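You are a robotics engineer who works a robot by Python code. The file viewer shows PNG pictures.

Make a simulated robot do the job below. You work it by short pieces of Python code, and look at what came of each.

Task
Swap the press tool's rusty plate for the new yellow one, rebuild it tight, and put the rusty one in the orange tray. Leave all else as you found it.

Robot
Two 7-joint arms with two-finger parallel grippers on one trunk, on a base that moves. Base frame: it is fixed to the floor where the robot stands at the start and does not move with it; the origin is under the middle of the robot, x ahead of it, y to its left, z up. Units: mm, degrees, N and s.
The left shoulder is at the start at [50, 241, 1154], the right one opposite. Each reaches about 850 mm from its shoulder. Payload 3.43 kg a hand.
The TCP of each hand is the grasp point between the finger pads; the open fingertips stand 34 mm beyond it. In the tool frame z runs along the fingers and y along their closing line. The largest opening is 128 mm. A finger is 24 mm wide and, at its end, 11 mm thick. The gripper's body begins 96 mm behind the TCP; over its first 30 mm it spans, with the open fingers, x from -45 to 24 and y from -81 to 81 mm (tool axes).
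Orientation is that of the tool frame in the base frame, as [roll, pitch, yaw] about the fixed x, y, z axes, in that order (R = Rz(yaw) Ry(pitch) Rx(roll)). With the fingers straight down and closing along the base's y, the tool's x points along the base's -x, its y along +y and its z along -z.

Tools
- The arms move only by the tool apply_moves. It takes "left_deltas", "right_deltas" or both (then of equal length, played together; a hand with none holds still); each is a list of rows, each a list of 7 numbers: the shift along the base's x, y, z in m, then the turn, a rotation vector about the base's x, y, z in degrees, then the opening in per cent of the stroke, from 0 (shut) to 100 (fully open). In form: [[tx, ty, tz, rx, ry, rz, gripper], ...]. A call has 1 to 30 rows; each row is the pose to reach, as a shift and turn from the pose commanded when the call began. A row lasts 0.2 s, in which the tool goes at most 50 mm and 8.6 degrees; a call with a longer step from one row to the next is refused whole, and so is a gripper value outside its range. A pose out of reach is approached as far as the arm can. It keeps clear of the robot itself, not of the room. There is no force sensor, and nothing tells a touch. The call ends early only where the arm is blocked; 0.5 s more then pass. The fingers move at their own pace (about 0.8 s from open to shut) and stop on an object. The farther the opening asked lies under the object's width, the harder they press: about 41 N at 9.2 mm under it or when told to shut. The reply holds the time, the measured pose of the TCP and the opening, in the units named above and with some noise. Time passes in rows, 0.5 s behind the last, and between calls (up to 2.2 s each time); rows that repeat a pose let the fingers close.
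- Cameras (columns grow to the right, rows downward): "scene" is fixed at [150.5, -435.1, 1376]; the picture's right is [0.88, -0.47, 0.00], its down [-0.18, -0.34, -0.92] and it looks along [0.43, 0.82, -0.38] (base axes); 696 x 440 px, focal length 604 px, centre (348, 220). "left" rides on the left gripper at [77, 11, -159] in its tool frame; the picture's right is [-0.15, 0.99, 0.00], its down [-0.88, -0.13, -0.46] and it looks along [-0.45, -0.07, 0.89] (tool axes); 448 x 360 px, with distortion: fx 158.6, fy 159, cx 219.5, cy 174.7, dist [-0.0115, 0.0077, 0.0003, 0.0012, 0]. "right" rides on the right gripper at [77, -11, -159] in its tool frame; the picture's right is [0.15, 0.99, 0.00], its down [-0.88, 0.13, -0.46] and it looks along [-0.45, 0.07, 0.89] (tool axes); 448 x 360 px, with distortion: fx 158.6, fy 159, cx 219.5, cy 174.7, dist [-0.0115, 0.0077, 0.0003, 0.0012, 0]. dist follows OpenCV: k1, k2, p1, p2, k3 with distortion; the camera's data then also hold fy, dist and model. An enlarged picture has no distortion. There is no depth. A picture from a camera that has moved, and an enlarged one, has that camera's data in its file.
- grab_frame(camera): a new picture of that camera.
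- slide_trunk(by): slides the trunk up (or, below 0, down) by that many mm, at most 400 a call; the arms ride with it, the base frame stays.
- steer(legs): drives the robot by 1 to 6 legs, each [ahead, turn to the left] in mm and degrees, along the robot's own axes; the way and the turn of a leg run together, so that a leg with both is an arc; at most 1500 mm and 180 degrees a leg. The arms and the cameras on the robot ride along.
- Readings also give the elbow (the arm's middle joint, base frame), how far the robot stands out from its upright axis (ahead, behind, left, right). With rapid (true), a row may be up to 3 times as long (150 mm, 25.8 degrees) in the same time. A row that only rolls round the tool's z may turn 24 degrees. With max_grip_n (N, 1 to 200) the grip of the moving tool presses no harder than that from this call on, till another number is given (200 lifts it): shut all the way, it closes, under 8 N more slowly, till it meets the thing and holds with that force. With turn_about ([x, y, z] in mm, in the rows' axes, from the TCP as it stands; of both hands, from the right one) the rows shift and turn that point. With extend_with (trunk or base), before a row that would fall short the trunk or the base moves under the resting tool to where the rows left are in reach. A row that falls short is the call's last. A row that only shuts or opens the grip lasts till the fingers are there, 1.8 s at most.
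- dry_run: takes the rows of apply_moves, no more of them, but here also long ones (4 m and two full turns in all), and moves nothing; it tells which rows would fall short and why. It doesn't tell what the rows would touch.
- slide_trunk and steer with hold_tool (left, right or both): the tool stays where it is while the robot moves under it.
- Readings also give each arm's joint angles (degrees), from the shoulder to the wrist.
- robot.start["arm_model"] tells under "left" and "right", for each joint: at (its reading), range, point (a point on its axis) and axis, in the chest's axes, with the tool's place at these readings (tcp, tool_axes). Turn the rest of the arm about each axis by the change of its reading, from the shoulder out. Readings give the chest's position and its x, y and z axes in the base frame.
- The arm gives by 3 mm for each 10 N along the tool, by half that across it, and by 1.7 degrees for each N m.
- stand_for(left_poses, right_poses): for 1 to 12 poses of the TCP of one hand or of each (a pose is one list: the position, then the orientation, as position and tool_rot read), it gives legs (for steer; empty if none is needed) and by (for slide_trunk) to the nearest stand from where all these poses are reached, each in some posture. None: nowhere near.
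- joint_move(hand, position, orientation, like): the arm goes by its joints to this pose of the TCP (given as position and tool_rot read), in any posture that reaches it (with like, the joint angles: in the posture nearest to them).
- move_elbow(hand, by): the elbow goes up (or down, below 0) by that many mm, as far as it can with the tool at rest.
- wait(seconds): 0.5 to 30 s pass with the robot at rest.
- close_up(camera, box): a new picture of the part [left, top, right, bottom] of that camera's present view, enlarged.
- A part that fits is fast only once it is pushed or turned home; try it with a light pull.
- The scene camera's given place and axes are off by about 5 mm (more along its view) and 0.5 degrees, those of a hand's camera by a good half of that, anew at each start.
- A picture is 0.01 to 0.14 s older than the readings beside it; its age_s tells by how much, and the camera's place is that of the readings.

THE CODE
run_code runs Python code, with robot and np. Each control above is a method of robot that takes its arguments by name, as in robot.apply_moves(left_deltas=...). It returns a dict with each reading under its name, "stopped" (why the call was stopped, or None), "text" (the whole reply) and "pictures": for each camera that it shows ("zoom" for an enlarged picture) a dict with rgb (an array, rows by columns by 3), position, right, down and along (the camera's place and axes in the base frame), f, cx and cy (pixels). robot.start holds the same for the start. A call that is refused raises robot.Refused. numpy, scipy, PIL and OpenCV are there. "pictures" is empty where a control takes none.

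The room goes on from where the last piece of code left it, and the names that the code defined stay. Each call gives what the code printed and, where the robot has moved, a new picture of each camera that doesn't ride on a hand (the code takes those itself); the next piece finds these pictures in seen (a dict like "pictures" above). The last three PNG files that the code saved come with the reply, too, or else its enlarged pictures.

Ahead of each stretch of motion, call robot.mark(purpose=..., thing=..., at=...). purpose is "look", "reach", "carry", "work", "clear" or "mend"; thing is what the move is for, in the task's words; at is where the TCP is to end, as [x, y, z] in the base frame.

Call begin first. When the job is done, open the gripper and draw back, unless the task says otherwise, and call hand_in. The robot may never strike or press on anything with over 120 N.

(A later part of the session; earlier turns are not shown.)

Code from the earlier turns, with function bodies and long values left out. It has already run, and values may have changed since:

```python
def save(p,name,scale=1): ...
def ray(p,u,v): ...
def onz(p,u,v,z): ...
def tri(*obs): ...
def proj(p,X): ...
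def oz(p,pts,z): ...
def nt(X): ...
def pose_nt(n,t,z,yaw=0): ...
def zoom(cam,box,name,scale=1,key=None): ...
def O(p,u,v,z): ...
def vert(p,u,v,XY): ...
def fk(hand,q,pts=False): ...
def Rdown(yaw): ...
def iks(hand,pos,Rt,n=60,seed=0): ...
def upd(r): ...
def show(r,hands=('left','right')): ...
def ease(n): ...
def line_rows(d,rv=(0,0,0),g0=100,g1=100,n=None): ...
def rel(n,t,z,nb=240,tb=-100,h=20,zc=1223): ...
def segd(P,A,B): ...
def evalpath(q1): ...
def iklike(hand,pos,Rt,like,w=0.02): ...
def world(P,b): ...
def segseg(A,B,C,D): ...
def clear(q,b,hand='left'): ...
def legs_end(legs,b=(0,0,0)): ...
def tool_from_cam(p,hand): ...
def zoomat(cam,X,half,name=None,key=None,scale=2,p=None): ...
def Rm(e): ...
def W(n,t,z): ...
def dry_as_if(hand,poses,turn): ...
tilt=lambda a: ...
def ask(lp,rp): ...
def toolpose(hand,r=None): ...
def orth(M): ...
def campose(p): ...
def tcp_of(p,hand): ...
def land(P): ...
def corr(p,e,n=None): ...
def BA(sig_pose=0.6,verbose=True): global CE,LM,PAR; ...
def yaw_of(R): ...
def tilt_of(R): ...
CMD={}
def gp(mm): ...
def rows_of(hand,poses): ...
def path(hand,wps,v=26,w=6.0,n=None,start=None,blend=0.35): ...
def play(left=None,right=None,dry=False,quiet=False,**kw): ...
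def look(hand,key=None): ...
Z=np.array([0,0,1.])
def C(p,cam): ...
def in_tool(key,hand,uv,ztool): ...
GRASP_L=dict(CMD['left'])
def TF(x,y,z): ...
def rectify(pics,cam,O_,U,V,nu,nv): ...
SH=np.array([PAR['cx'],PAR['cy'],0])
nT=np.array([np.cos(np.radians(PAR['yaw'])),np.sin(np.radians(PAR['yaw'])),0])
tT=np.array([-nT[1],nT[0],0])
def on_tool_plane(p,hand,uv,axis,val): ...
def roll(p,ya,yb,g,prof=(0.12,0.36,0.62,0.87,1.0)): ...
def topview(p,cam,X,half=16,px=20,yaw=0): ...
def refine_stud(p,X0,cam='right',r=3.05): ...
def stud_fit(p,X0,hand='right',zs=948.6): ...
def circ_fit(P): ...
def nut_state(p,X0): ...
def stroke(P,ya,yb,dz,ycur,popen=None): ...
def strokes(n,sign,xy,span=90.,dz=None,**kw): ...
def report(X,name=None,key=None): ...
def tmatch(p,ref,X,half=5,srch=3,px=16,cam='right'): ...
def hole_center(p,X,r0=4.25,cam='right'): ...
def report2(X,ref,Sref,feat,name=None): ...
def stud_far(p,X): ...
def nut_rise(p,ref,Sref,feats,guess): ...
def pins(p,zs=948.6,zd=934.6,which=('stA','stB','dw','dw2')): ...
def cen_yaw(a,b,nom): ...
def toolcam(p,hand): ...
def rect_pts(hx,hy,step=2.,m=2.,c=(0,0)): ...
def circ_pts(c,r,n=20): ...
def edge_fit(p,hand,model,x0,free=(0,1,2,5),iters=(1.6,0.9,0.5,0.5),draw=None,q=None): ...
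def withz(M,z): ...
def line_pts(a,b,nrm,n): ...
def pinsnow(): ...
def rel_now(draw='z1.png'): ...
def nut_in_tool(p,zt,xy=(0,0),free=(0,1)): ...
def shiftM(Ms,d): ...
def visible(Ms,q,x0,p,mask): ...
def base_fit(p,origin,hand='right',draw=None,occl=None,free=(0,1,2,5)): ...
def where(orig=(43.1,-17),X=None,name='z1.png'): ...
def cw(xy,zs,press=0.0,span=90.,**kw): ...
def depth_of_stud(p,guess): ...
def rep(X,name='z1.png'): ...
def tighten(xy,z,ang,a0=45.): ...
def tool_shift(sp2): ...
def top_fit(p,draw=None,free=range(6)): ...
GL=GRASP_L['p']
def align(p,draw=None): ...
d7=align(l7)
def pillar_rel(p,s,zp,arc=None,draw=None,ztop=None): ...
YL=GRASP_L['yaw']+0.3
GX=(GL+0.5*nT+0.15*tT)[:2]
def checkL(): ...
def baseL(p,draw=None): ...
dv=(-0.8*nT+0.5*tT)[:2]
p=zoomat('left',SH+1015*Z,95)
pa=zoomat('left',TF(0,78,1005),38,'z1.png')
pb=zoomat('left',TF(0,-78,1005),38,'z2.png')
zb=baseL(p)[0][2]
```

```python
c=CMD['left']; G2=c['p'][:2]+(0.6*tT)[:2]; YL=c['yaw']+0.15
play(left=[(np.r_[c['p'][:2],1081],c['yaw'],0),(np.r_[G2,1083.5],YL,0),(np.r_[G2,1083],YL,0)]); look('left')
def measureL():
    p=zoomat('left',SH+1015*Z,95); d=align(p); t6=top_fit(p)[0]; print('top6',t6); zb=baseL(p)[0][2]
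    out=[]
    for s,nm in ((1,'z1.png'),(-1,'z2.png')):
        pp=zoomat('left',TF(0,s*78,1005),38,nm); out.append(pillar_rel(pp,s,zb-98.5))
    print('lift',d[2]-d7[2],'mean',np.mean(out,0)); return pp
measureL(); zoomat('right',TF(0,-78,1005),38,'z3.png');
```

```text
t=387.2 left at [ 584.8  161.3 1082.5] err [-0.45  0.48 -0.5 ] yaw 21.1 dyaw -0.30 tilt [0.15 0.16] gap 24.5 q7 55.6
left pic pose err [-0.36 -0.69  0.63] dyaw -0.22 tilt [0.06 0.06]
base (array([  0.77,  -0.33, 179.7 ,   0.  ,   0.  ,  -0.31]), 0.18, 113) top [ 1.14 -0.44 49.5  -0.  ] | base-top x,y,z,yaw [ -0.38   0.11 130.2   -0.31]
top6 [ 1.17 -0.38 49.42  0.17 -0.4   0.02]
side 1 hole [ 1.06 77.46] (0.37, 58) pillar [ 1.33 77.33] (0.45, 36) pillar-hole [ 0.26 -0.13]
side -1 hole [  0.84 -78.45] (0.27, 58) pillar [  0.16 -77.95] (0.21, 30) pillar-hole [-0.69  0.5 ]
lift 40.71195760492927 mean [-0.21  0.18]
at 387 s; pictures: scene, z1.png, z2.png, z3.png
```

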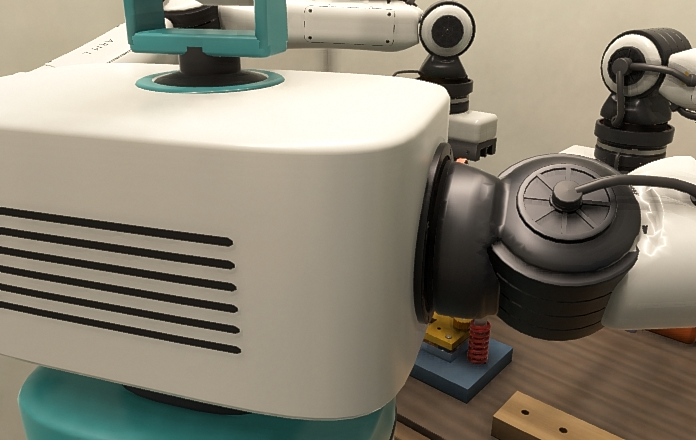

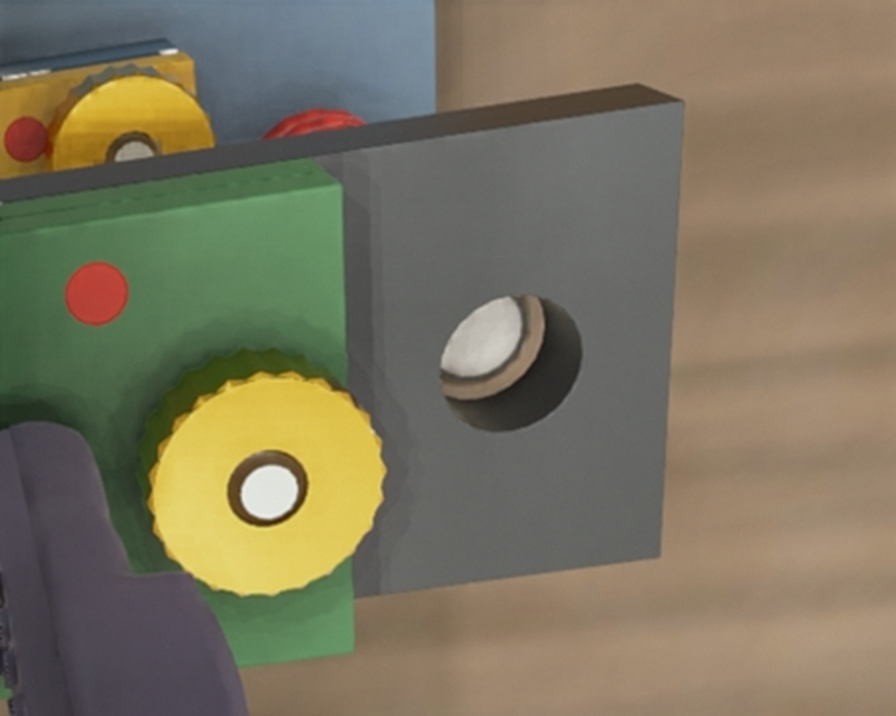

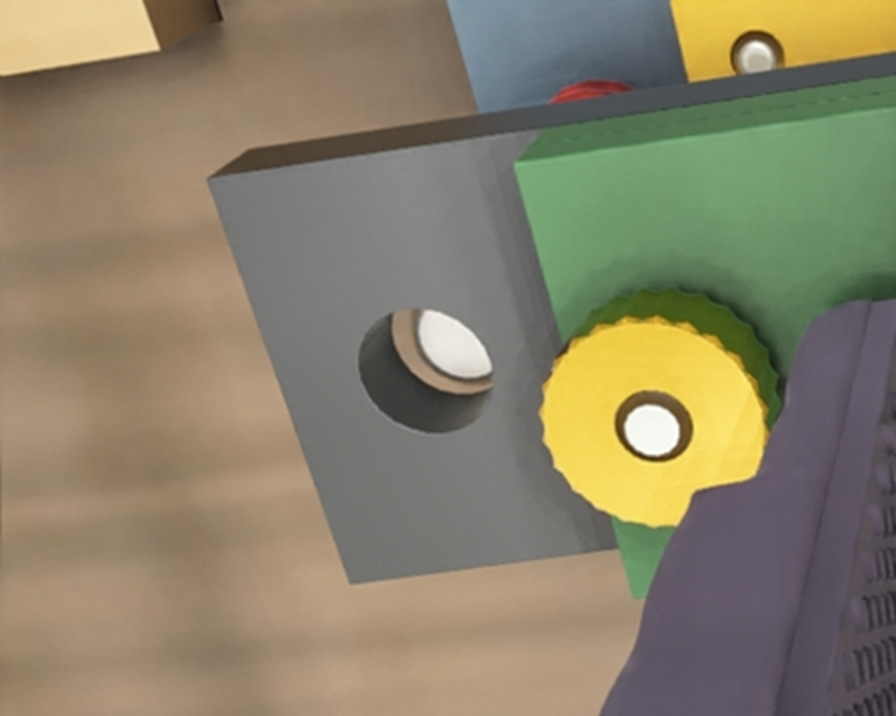

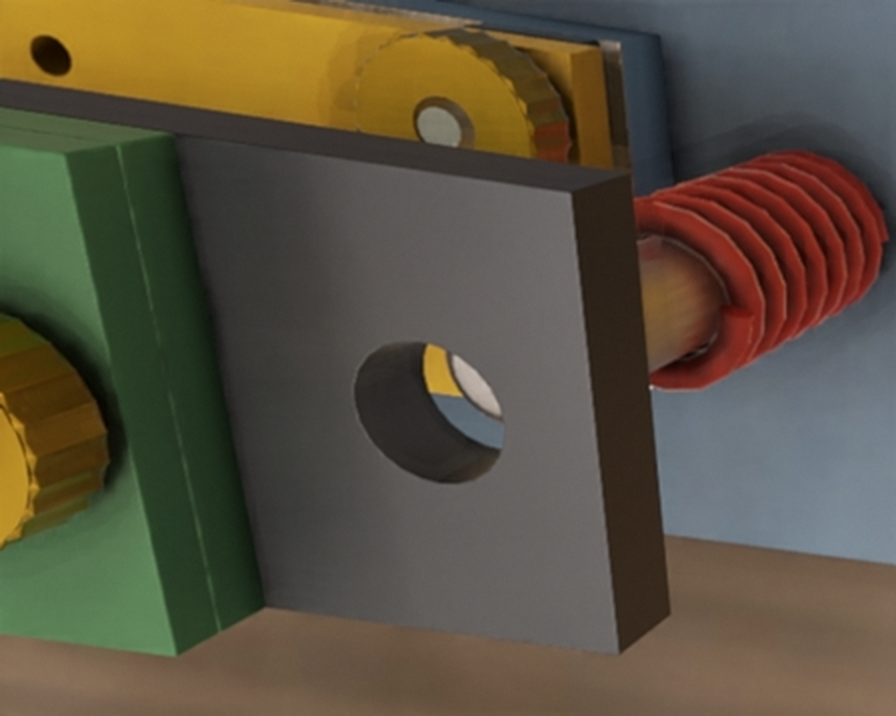

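```python
YL+=0.3; G2=G2+(0.2*nT+0.15*tT)[:2]
robot.mark(purpose='carry',thing='top of the press tool, back onto its pillars',at=[float(v_) for v_ in GL])
play(left=[(np.r_[G2,z],YL,0) for z in (1082.2,1081.3,1080.5)]); look('left'); measureL();
```

```text
t=388.2 left at [ 586.4  160.7 1079.5] err [ 1.02 -0.33 -1.  ] yaw 21.4 dyaw -0.10 tilt [-0.04  0.09] gap 24.5 q7 56.1
left pic pose err [ 0.31 -0.59 -0.66] dyaw -0.05 tilt [0.02 0.05]
base (array([  1.58,  -0.74, 176.99,   0.  ,   0.  ,   0.19]), 0.2, 108) top [ 1.16 -0.41 49.62  0.01] | base-top x,y,z,yaw [  0.42  -0.33 127.37   0.18]
top6 [ 1.2  -0.4  49.51  0.04 -0.53  0.03]
side 1 hole [ 1.   77.48] (0.39, 59) pillar [ 1.21 77.12] (0.37, 39) pillar-hole [ 0.21 -0.36]
side -1 hole [  0.84 -78.39] (0.21, 59) pillar [  1.68 -78.63] (0.37, 34) pillar-hole [ 0.84 -0.24]
lift 37.88167692619052 mean [ 0.53 -0.3 ]
at 388 s; pictures: scene, z1.png, z2.png
```

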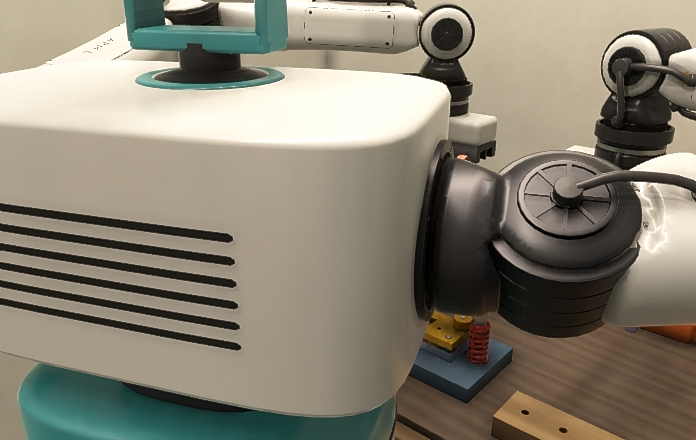

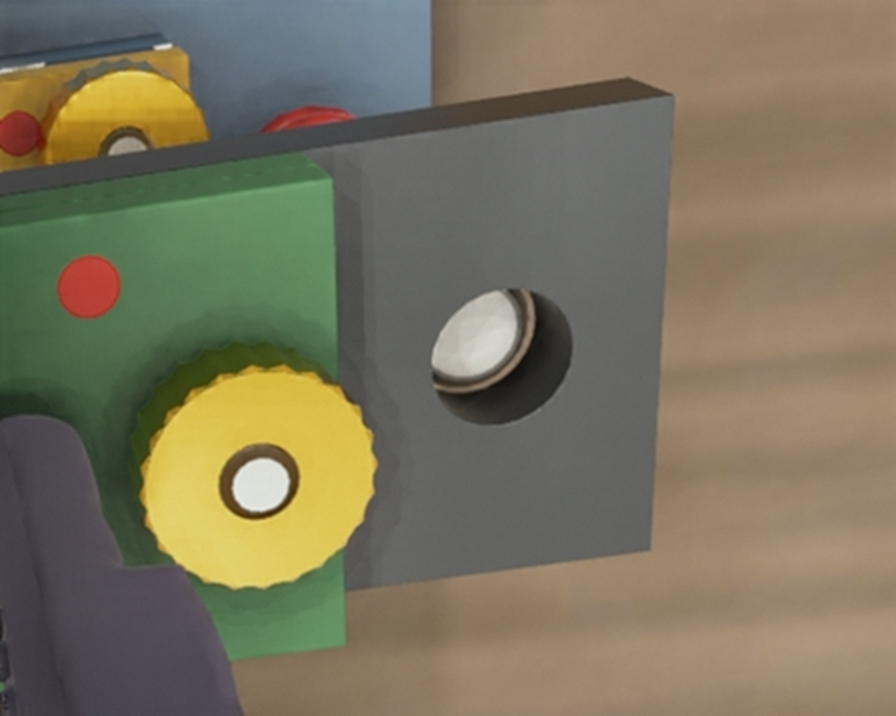

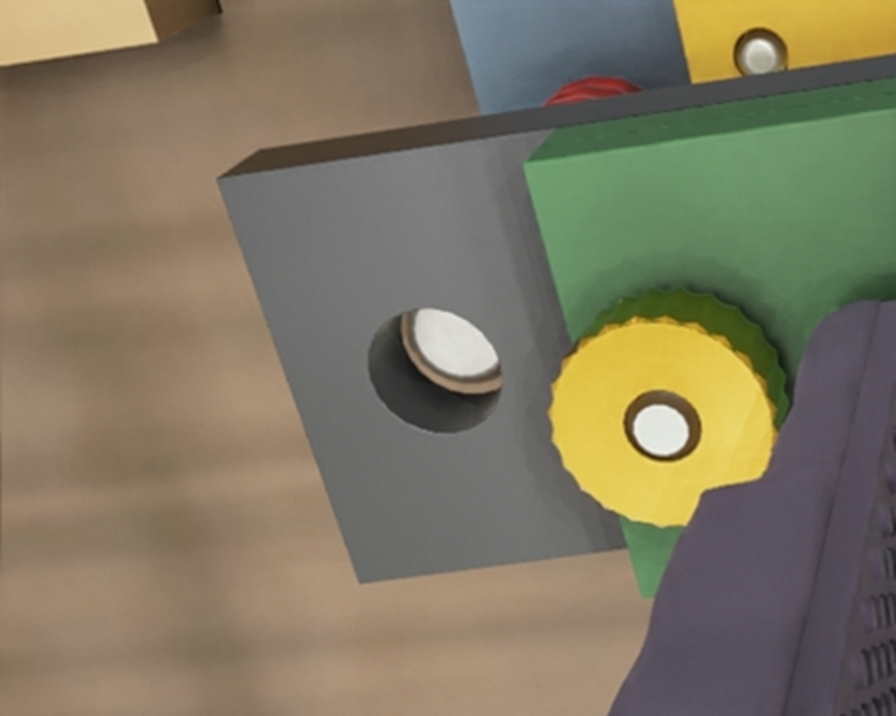

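```python
YL-=0.15; G2=G2+(-0.35*nT-0.2*tT)[:2]
play(left=[(np.r_[G2,z],YL,0) for z in (1080.2,1079.3,1078.2,1077)]); look('left'); measureL();
```

```text
t=389.3 left at [ 584.9  159.2 1076.9] err [-0.23 -1.52 -0.1 ] yaw 21.3 dyaw 0.05 tilt [-0. -0.] gap 24.5 q7 56.4
left pic pose err [-0.02 -1.05 -1.22] dyaw 0.09 tilt [-0.04  0.  ]
base (array([  0.56,  -0.5 , 174.44,   0.  ,   0.  ,   0.2 ]), 0.18, 109) top [ 1.13 -0.43 49.46  0.08] | base-top x,y,z,yaw [ -0.57  -0.07 124.98   0.12]
top6 [ 1.14 -0.37 49.48  0.06 -0.22  0.1 ]
side 1 hole [ 0.96 77.43] (0.45, 59) pillar [ 0.33 77.52] (0.4, 43) pillar-hole [-0.64  0.09]
side -1 hole [  0.89 -78.43] (0.31, 58) pillar [  0.43 -78.3 ] (0.34, 38) pillar-hole [-0.45  0.13]
lift 35.491868829281486 mean [-0.54  0.11]
at 389 s; pictures: scene, z1.png, z2.png
```

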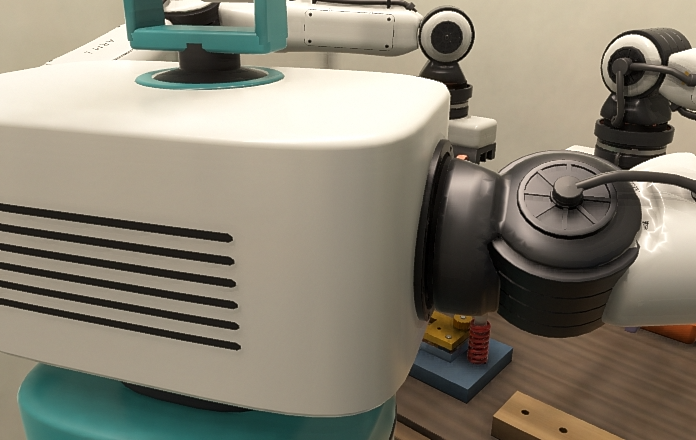

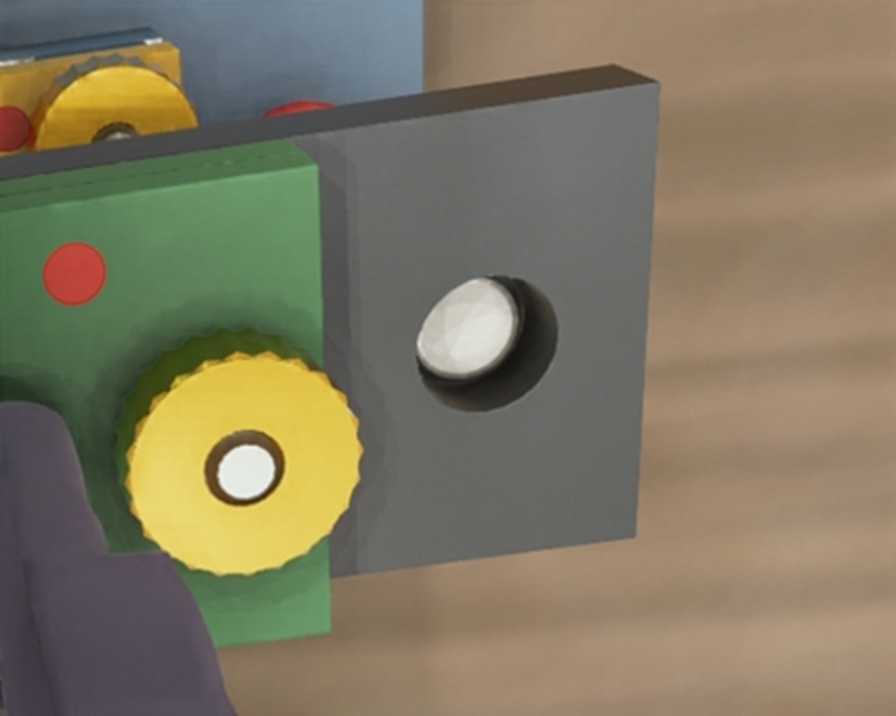

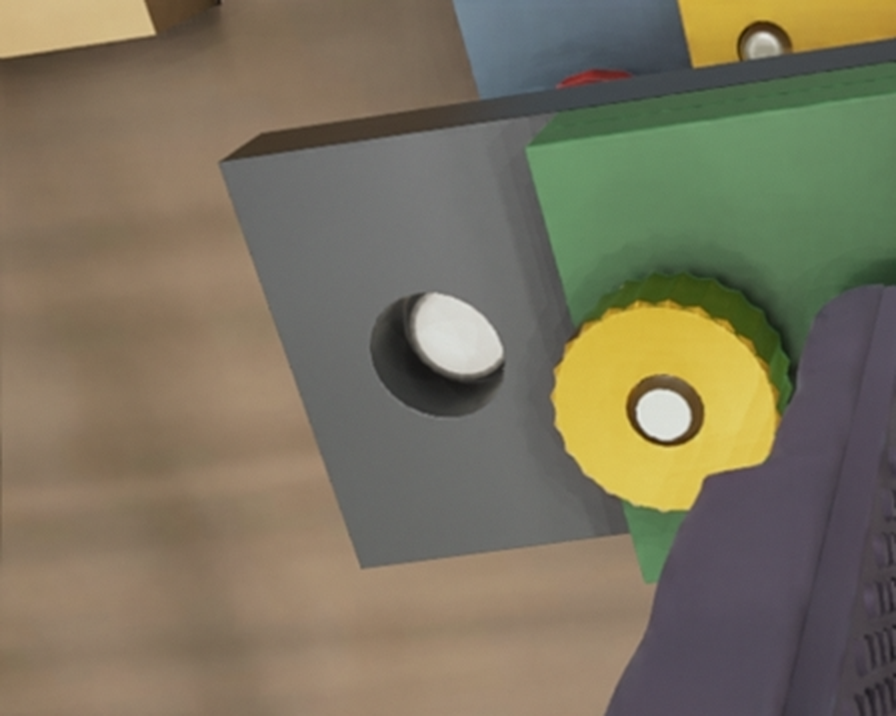

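```python
G2=G2+(0.2*nT)[:2]
play(left=[(np.r_[G2,z],YL,0) for z in (1075.5,1073.5,1071)]); 
def liftL(name=None):
    p=zoomat('left',SH+(CMD['left']['p'][2]-62)*Z,95,name); d=align(p); h=d[2]-d7[2]; print('lift',round(h,1),'cmd',round(CMD['left']['p'][2]-1042,1)); return h
h=liftL()
if h<31:
    play(left=[(np.r_[G2,z],YL,0) for z in (1068,1064,1060,1057)]); h=liftL('z1.png')
sd=zoom('scene',[420,300,516,372],'z2.png',2); zoomat('right',TF(0,-20,945),38,'z3.png');
```

```text
t=390.4 left at [ 585.6  160.1 1071.7] err [ 0.28 -0.69  0.7 ] yaw 21.3 dyaw 0.05 tilt [-0.04  0.09] gap 24.5 q7 56.5
base (array([  0.91,  -0.65, 168.05,   0.  ,   0.  ,   0.13]), 0.15, 119) top [ 1.09 -0.46 49.54  0.12] | base-top x,y,z,yaw [ -0.18  -0.2  118.5    0.02]
lift 29.0 cmd 29.0
t=391.6 left at [ 585.9  159.2 1057.3] err [ 0.58 -1.59  0.3 ] yaw 21.3 dyaw 0.05 tilt [-0. -0.] gap 24.5 q7 57.0
base (array([  0.5 ,  -0.5 , 154.69,   0.  ,   0.  ,   0.16]), 0.2, 109) top [ 1.21 -0.44 49.3   0.17] | base-top x,y,z,yaw [ -0.71  -0.06 105.39  -0.01]
lift 15.9 cmd 15.0
at 392 s; pictures: scene, z1.png, z2.png, z3.png
```

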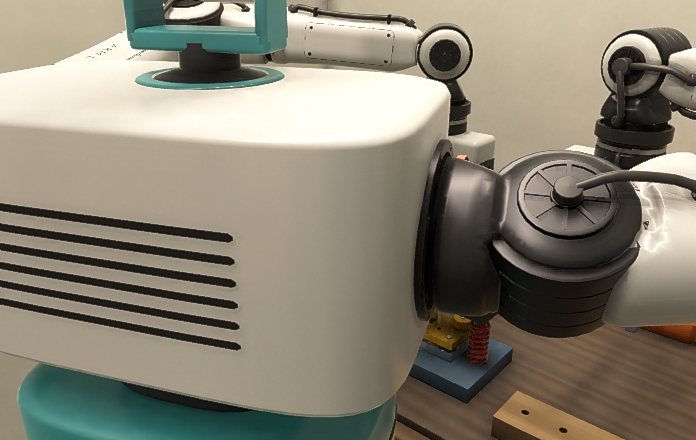

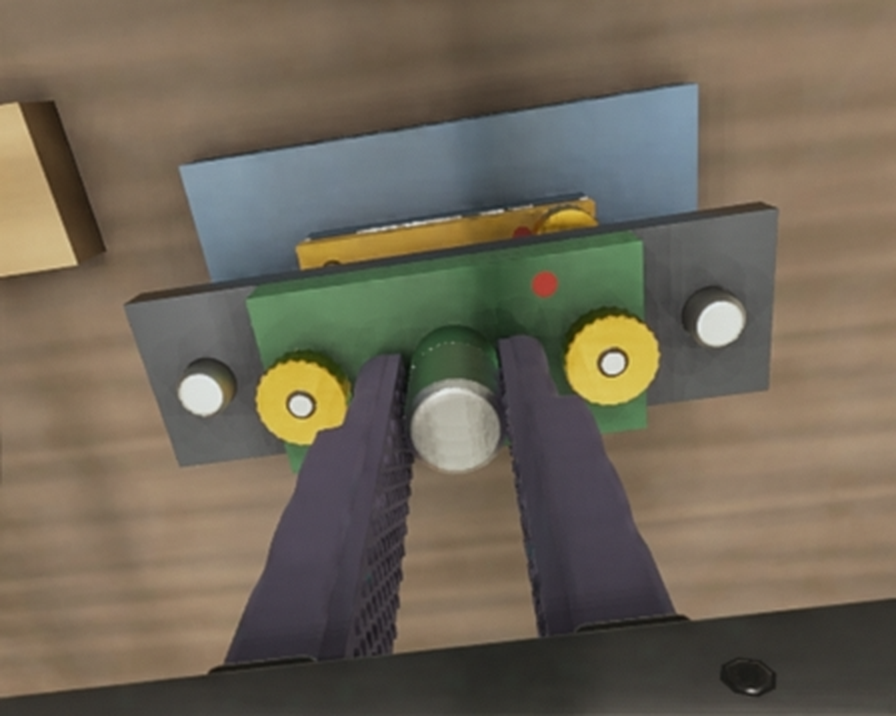

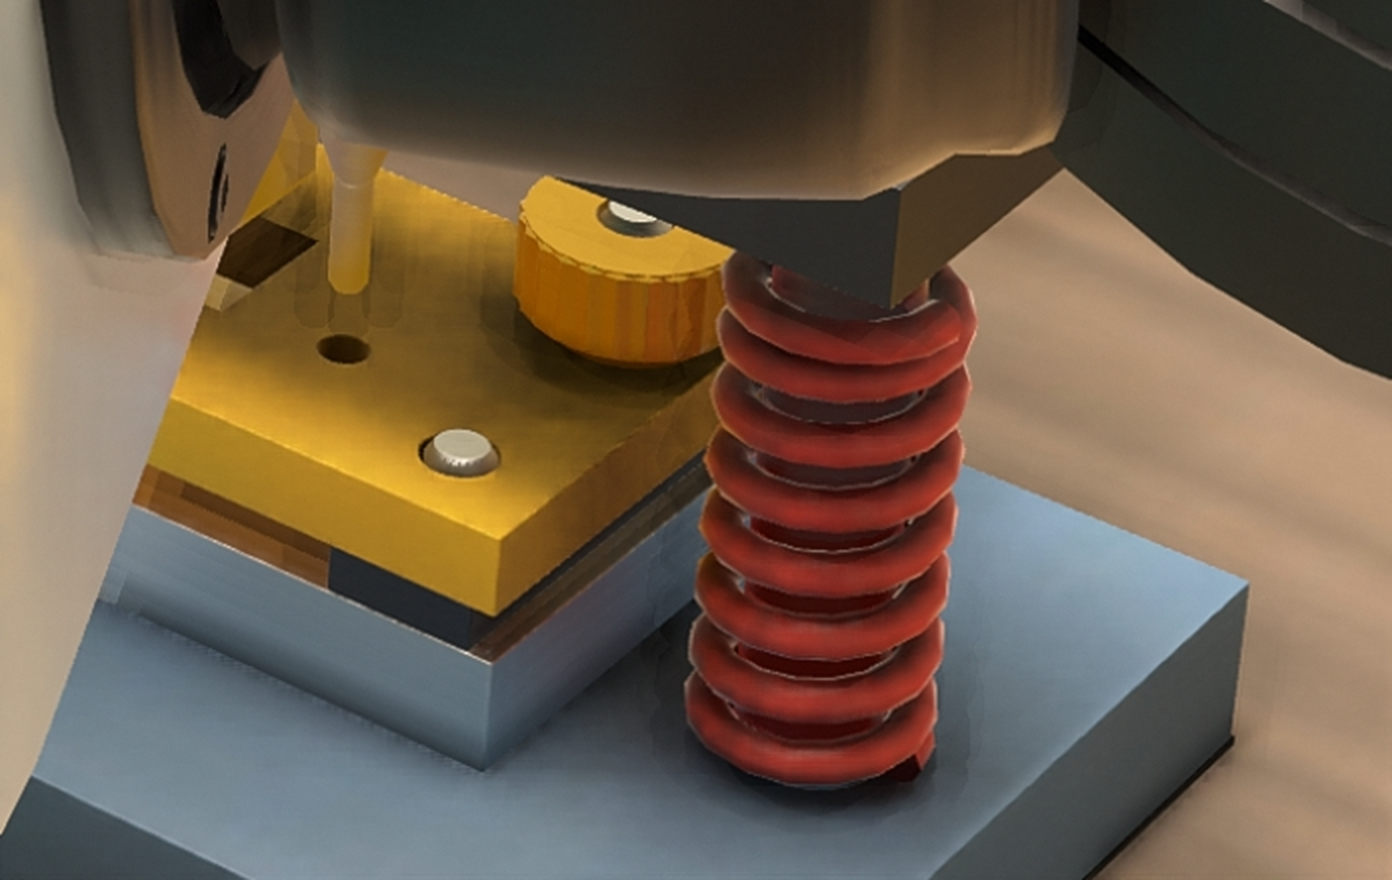

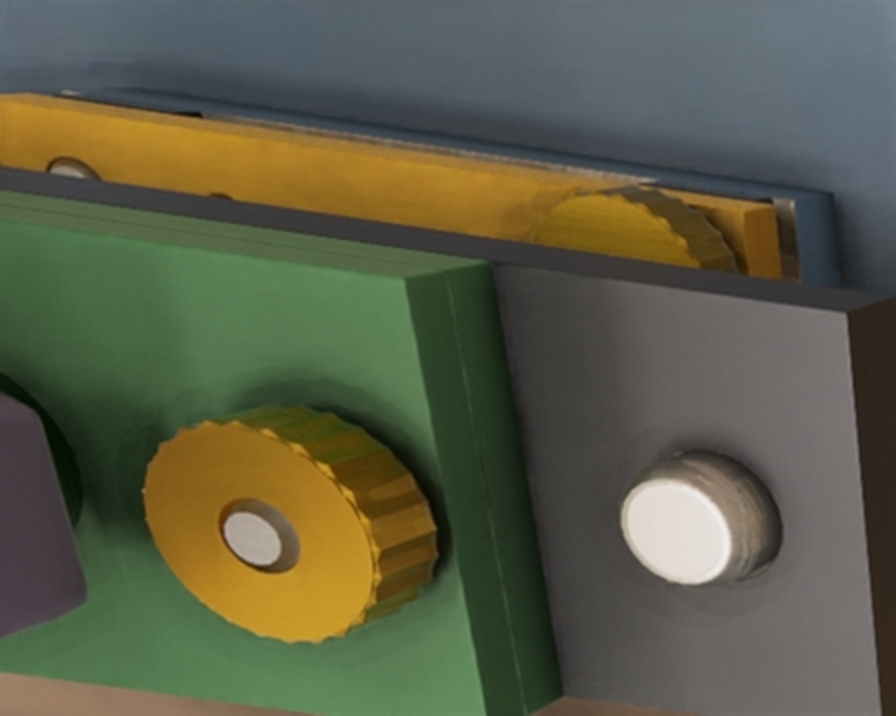

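```python
G2=G2+(0.25*nT)[:2]
play(left=[(np.r_[G2,z],YL,0) for z in (1054,1051.5,1049.7,1048.3,1047,1046)]); h=liftL()
sd=zoom('scene',[420,300,516,372],'z2.png',2)
if h<6:
    play(left=[(np.r_[G2,z],YL,0) for z in (1044.3,1042.5,1041,1040)]); h=liftL('z1.png'); sd=zoom('scene',[420,300,516,372],'z3.png',2)
```

```text
t=393.0 left at [ 585.8  159.9 1045.6] err [ 0.25 -0.98 -0.4 ] yaw 21.3 dyaw 0.05 tilt [-0.04  0.09] gap 24.5 q7 57.1
base (array([  0.92,  -0.46, 142.42,   0.  ,   0.  ,   0.21]), 0.22, 120) top [ 1.16 -0.43 49.48  0.24] | base-top x,y,z,yaw [-0.23 -0.03 92.94 -0.03]
lift 3.5 cmd 4.0
t=393.8 left at [ 585.   159.3 1042.4] err [-0.55 -1.58  2.4 ] yaw 21.3 dyaw -0.05 tilt [0.06 0.13] gap 24.5 q7 57.2
base (array([  1.07,  -0.3 , 139.44,   0.  ,   0.  ,   0.14]), 0.2, 120) top [ 1.12 -0.31 49.7   0.29] | base-top x,y,z,yaw [-0.05  0.01 89.74 -0.15]
lift 0.3 cmd -2.0
at 394 s; pictures: scene, z2.png, z1.png, z3.png
```

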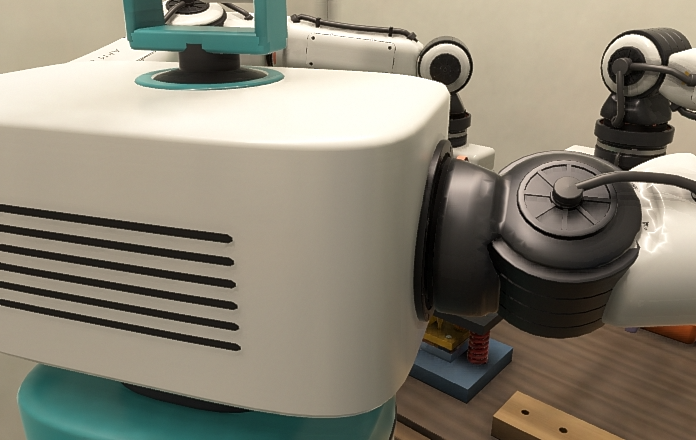

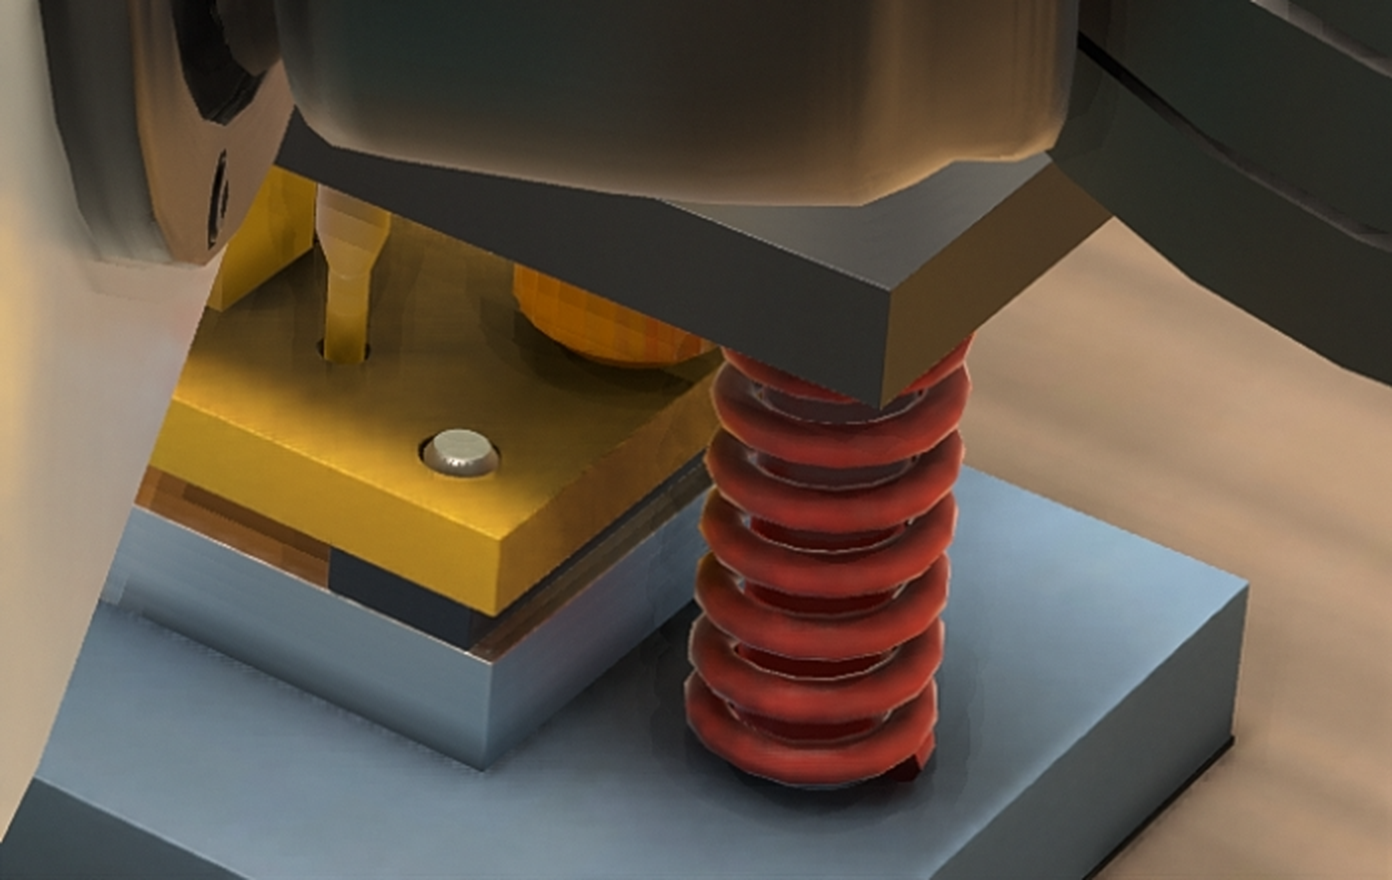

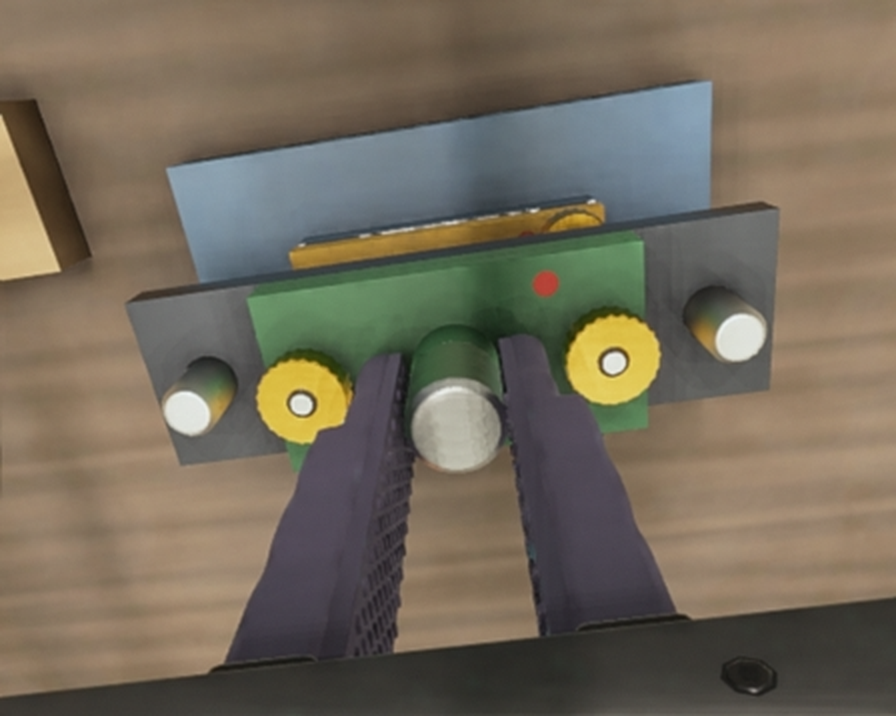

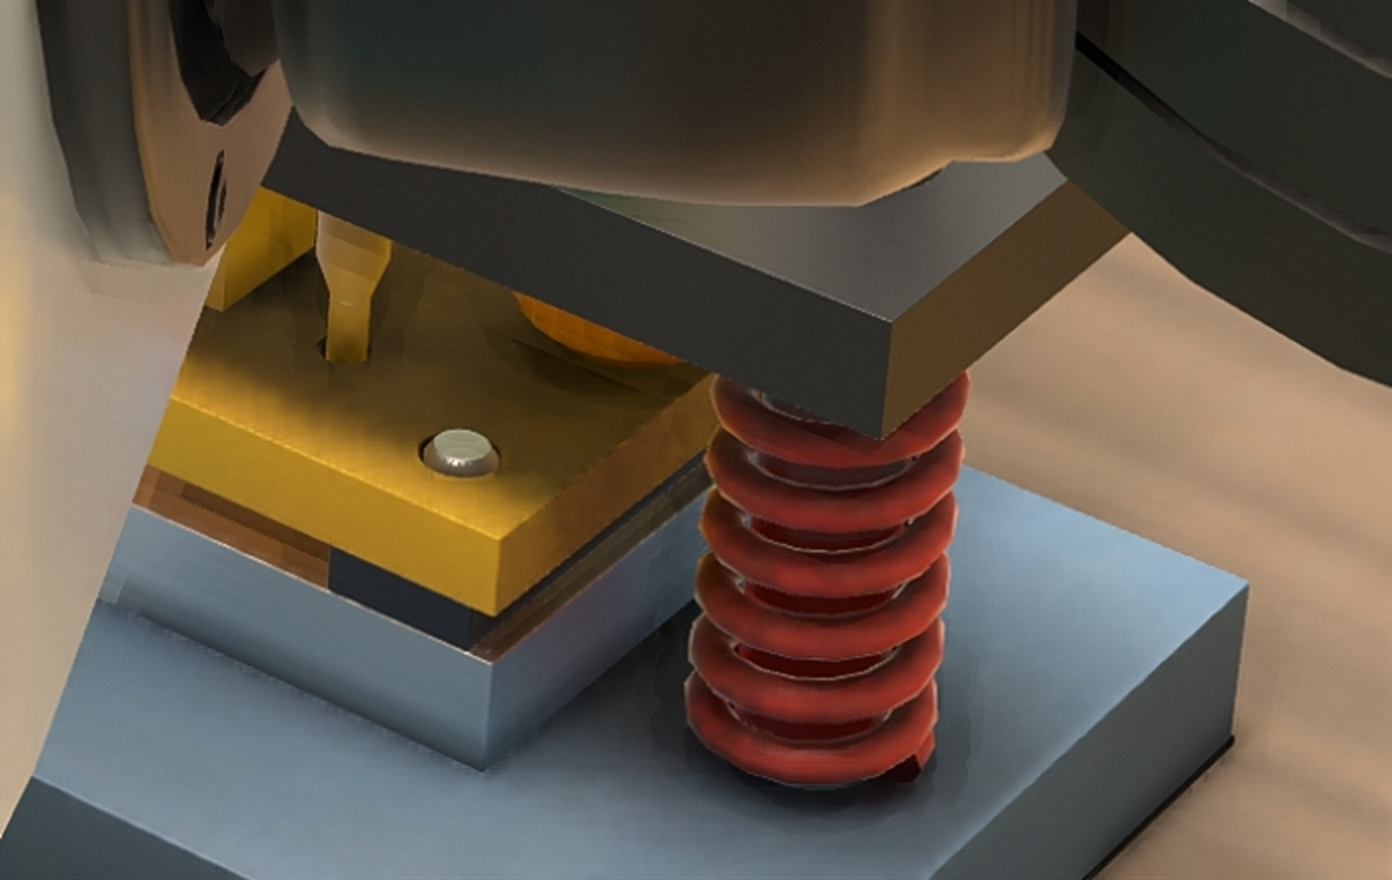

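```python
P=np.r_[G2,1041.5]; END=P+100*Z-45*nT+25*tT
robot.mark(purpose='clear',thing='top of the press tool',at=[float(v_) for v_ in END])
pl=[(P,YL,0),(P,YL,gp(42))]; pl+=path('left',[(P+55*Z,None,gp(50)),(END,None,100)],v=20,blend=0.4,start=pl[-1])
cr=CMD['right']; pr=[(cr['p'],cr['yaw'],cr['g'])]*2+path('right',[(cr['p']+45*Z,None,100)],n=len(pl)-2)
if play(left=pl,right=pr,dry=True):
    r=play(left=pl,right=pr)
    lf=zoomat('left',SH+985*Z,68,'z1.png','lf'); rf=robot.grab_frame(camera='right')['pictures']['right']; save(rf,'r.png',2)
    sf=zoom('scene',[400,275,516,348],'z2.png',2,'sf')
```

```text
dry: every row is in reach
t=397.2 left at [ 534.7  168.7 1141.6] err [0.13 0.68 0.1 ] yaw 21.3 dyaw 0.05 tilt [-0.34 -0.24] gap 127.9 q7 59.8
t=397.2 right at [ 657.3  -47.1 1110.4] err [-1.01  0.36  0.4 ] yaw -158.9 dyaw 0.02 tilt [0.02 0.22] gap 127.8 q7 77.3
at 397 s; pictures: scene, z1.png, r.png, z2.png
```

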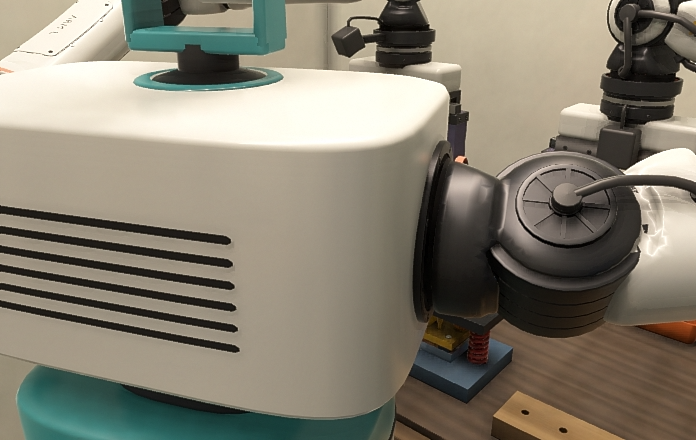

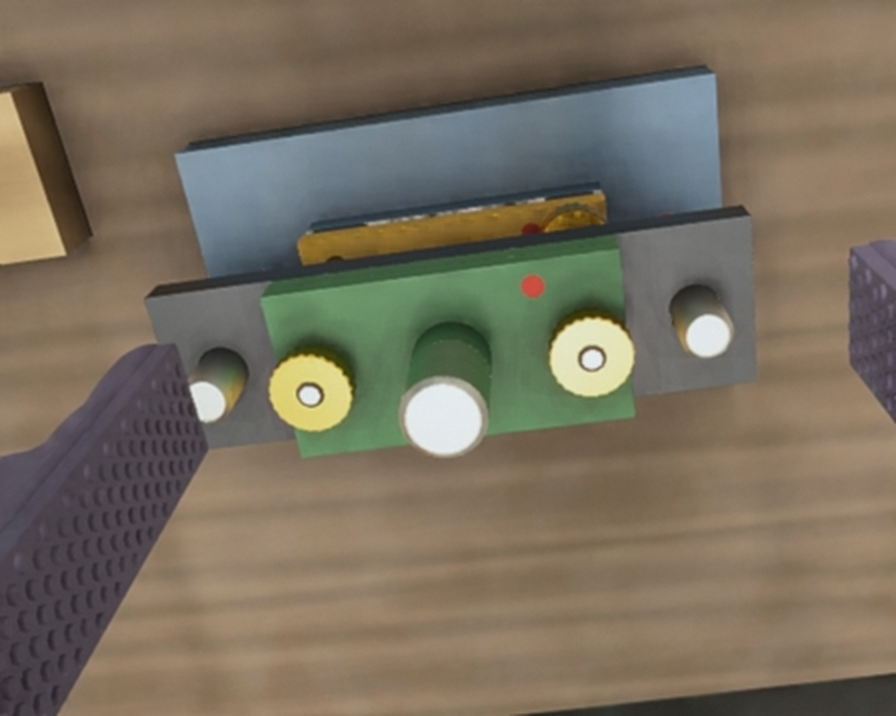

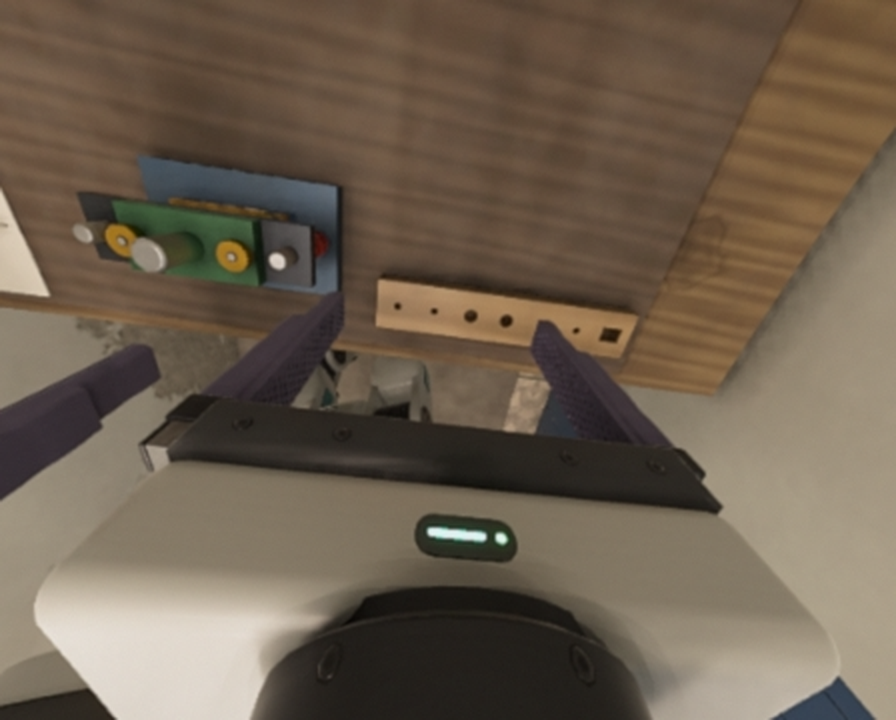

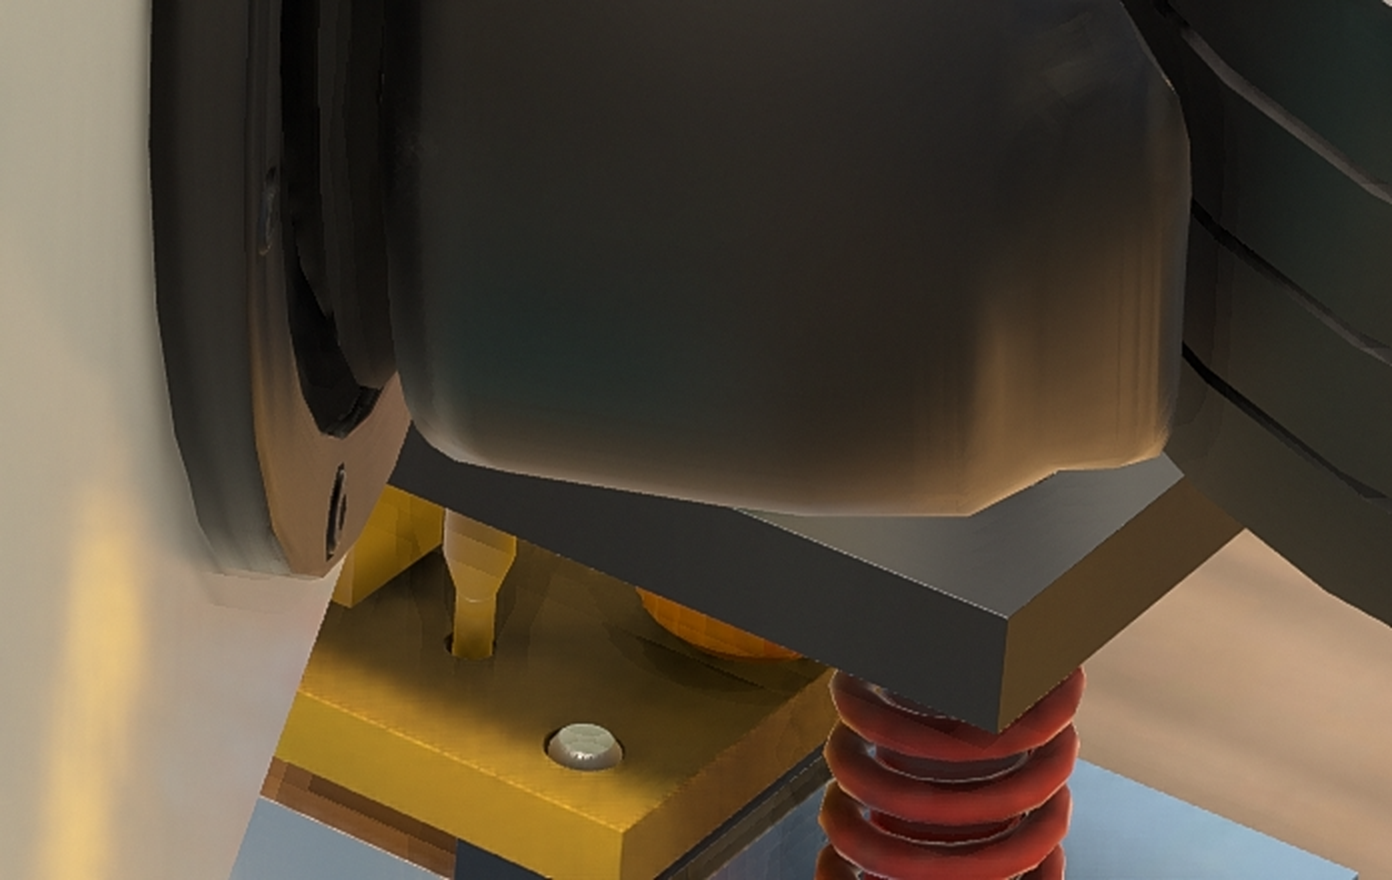

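```python
r = robot.grab_frame(camera="scene")
from PIL import Image
p = r["pictures"]["scene"]
Image.fromarray(np.asarray(p["rgb"]).astype(np.uint8)).resize((1392,880), Image.LANCZOS).save("final_scene.png")
print(r["text"][:1500])
```

```text
taken
at 397 s; pictures: final_scene.png
```

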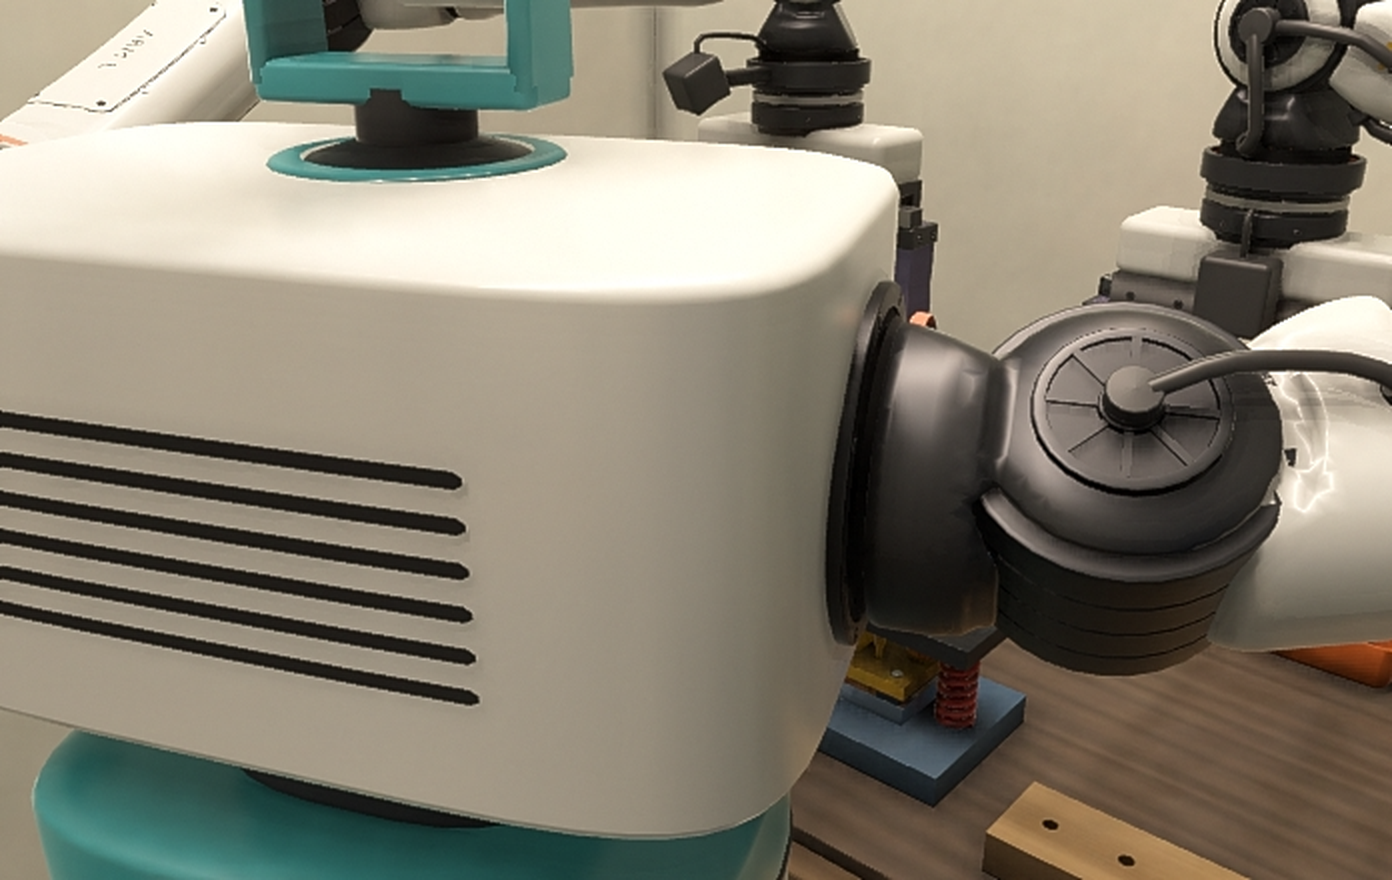

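```python
for c in ("left","right"):
    r = robot.grab_frame(camera=c)
    p = r["pictures"][c]
    Image.fromarray(np.asarray(p["rgb"]).astype(np.uint8)).resize((1344,1080), Image.LANCZOS).save(f"final_{c}.png")
```

```text
at 397 s; pictures: final_left.png, final_right.png
```

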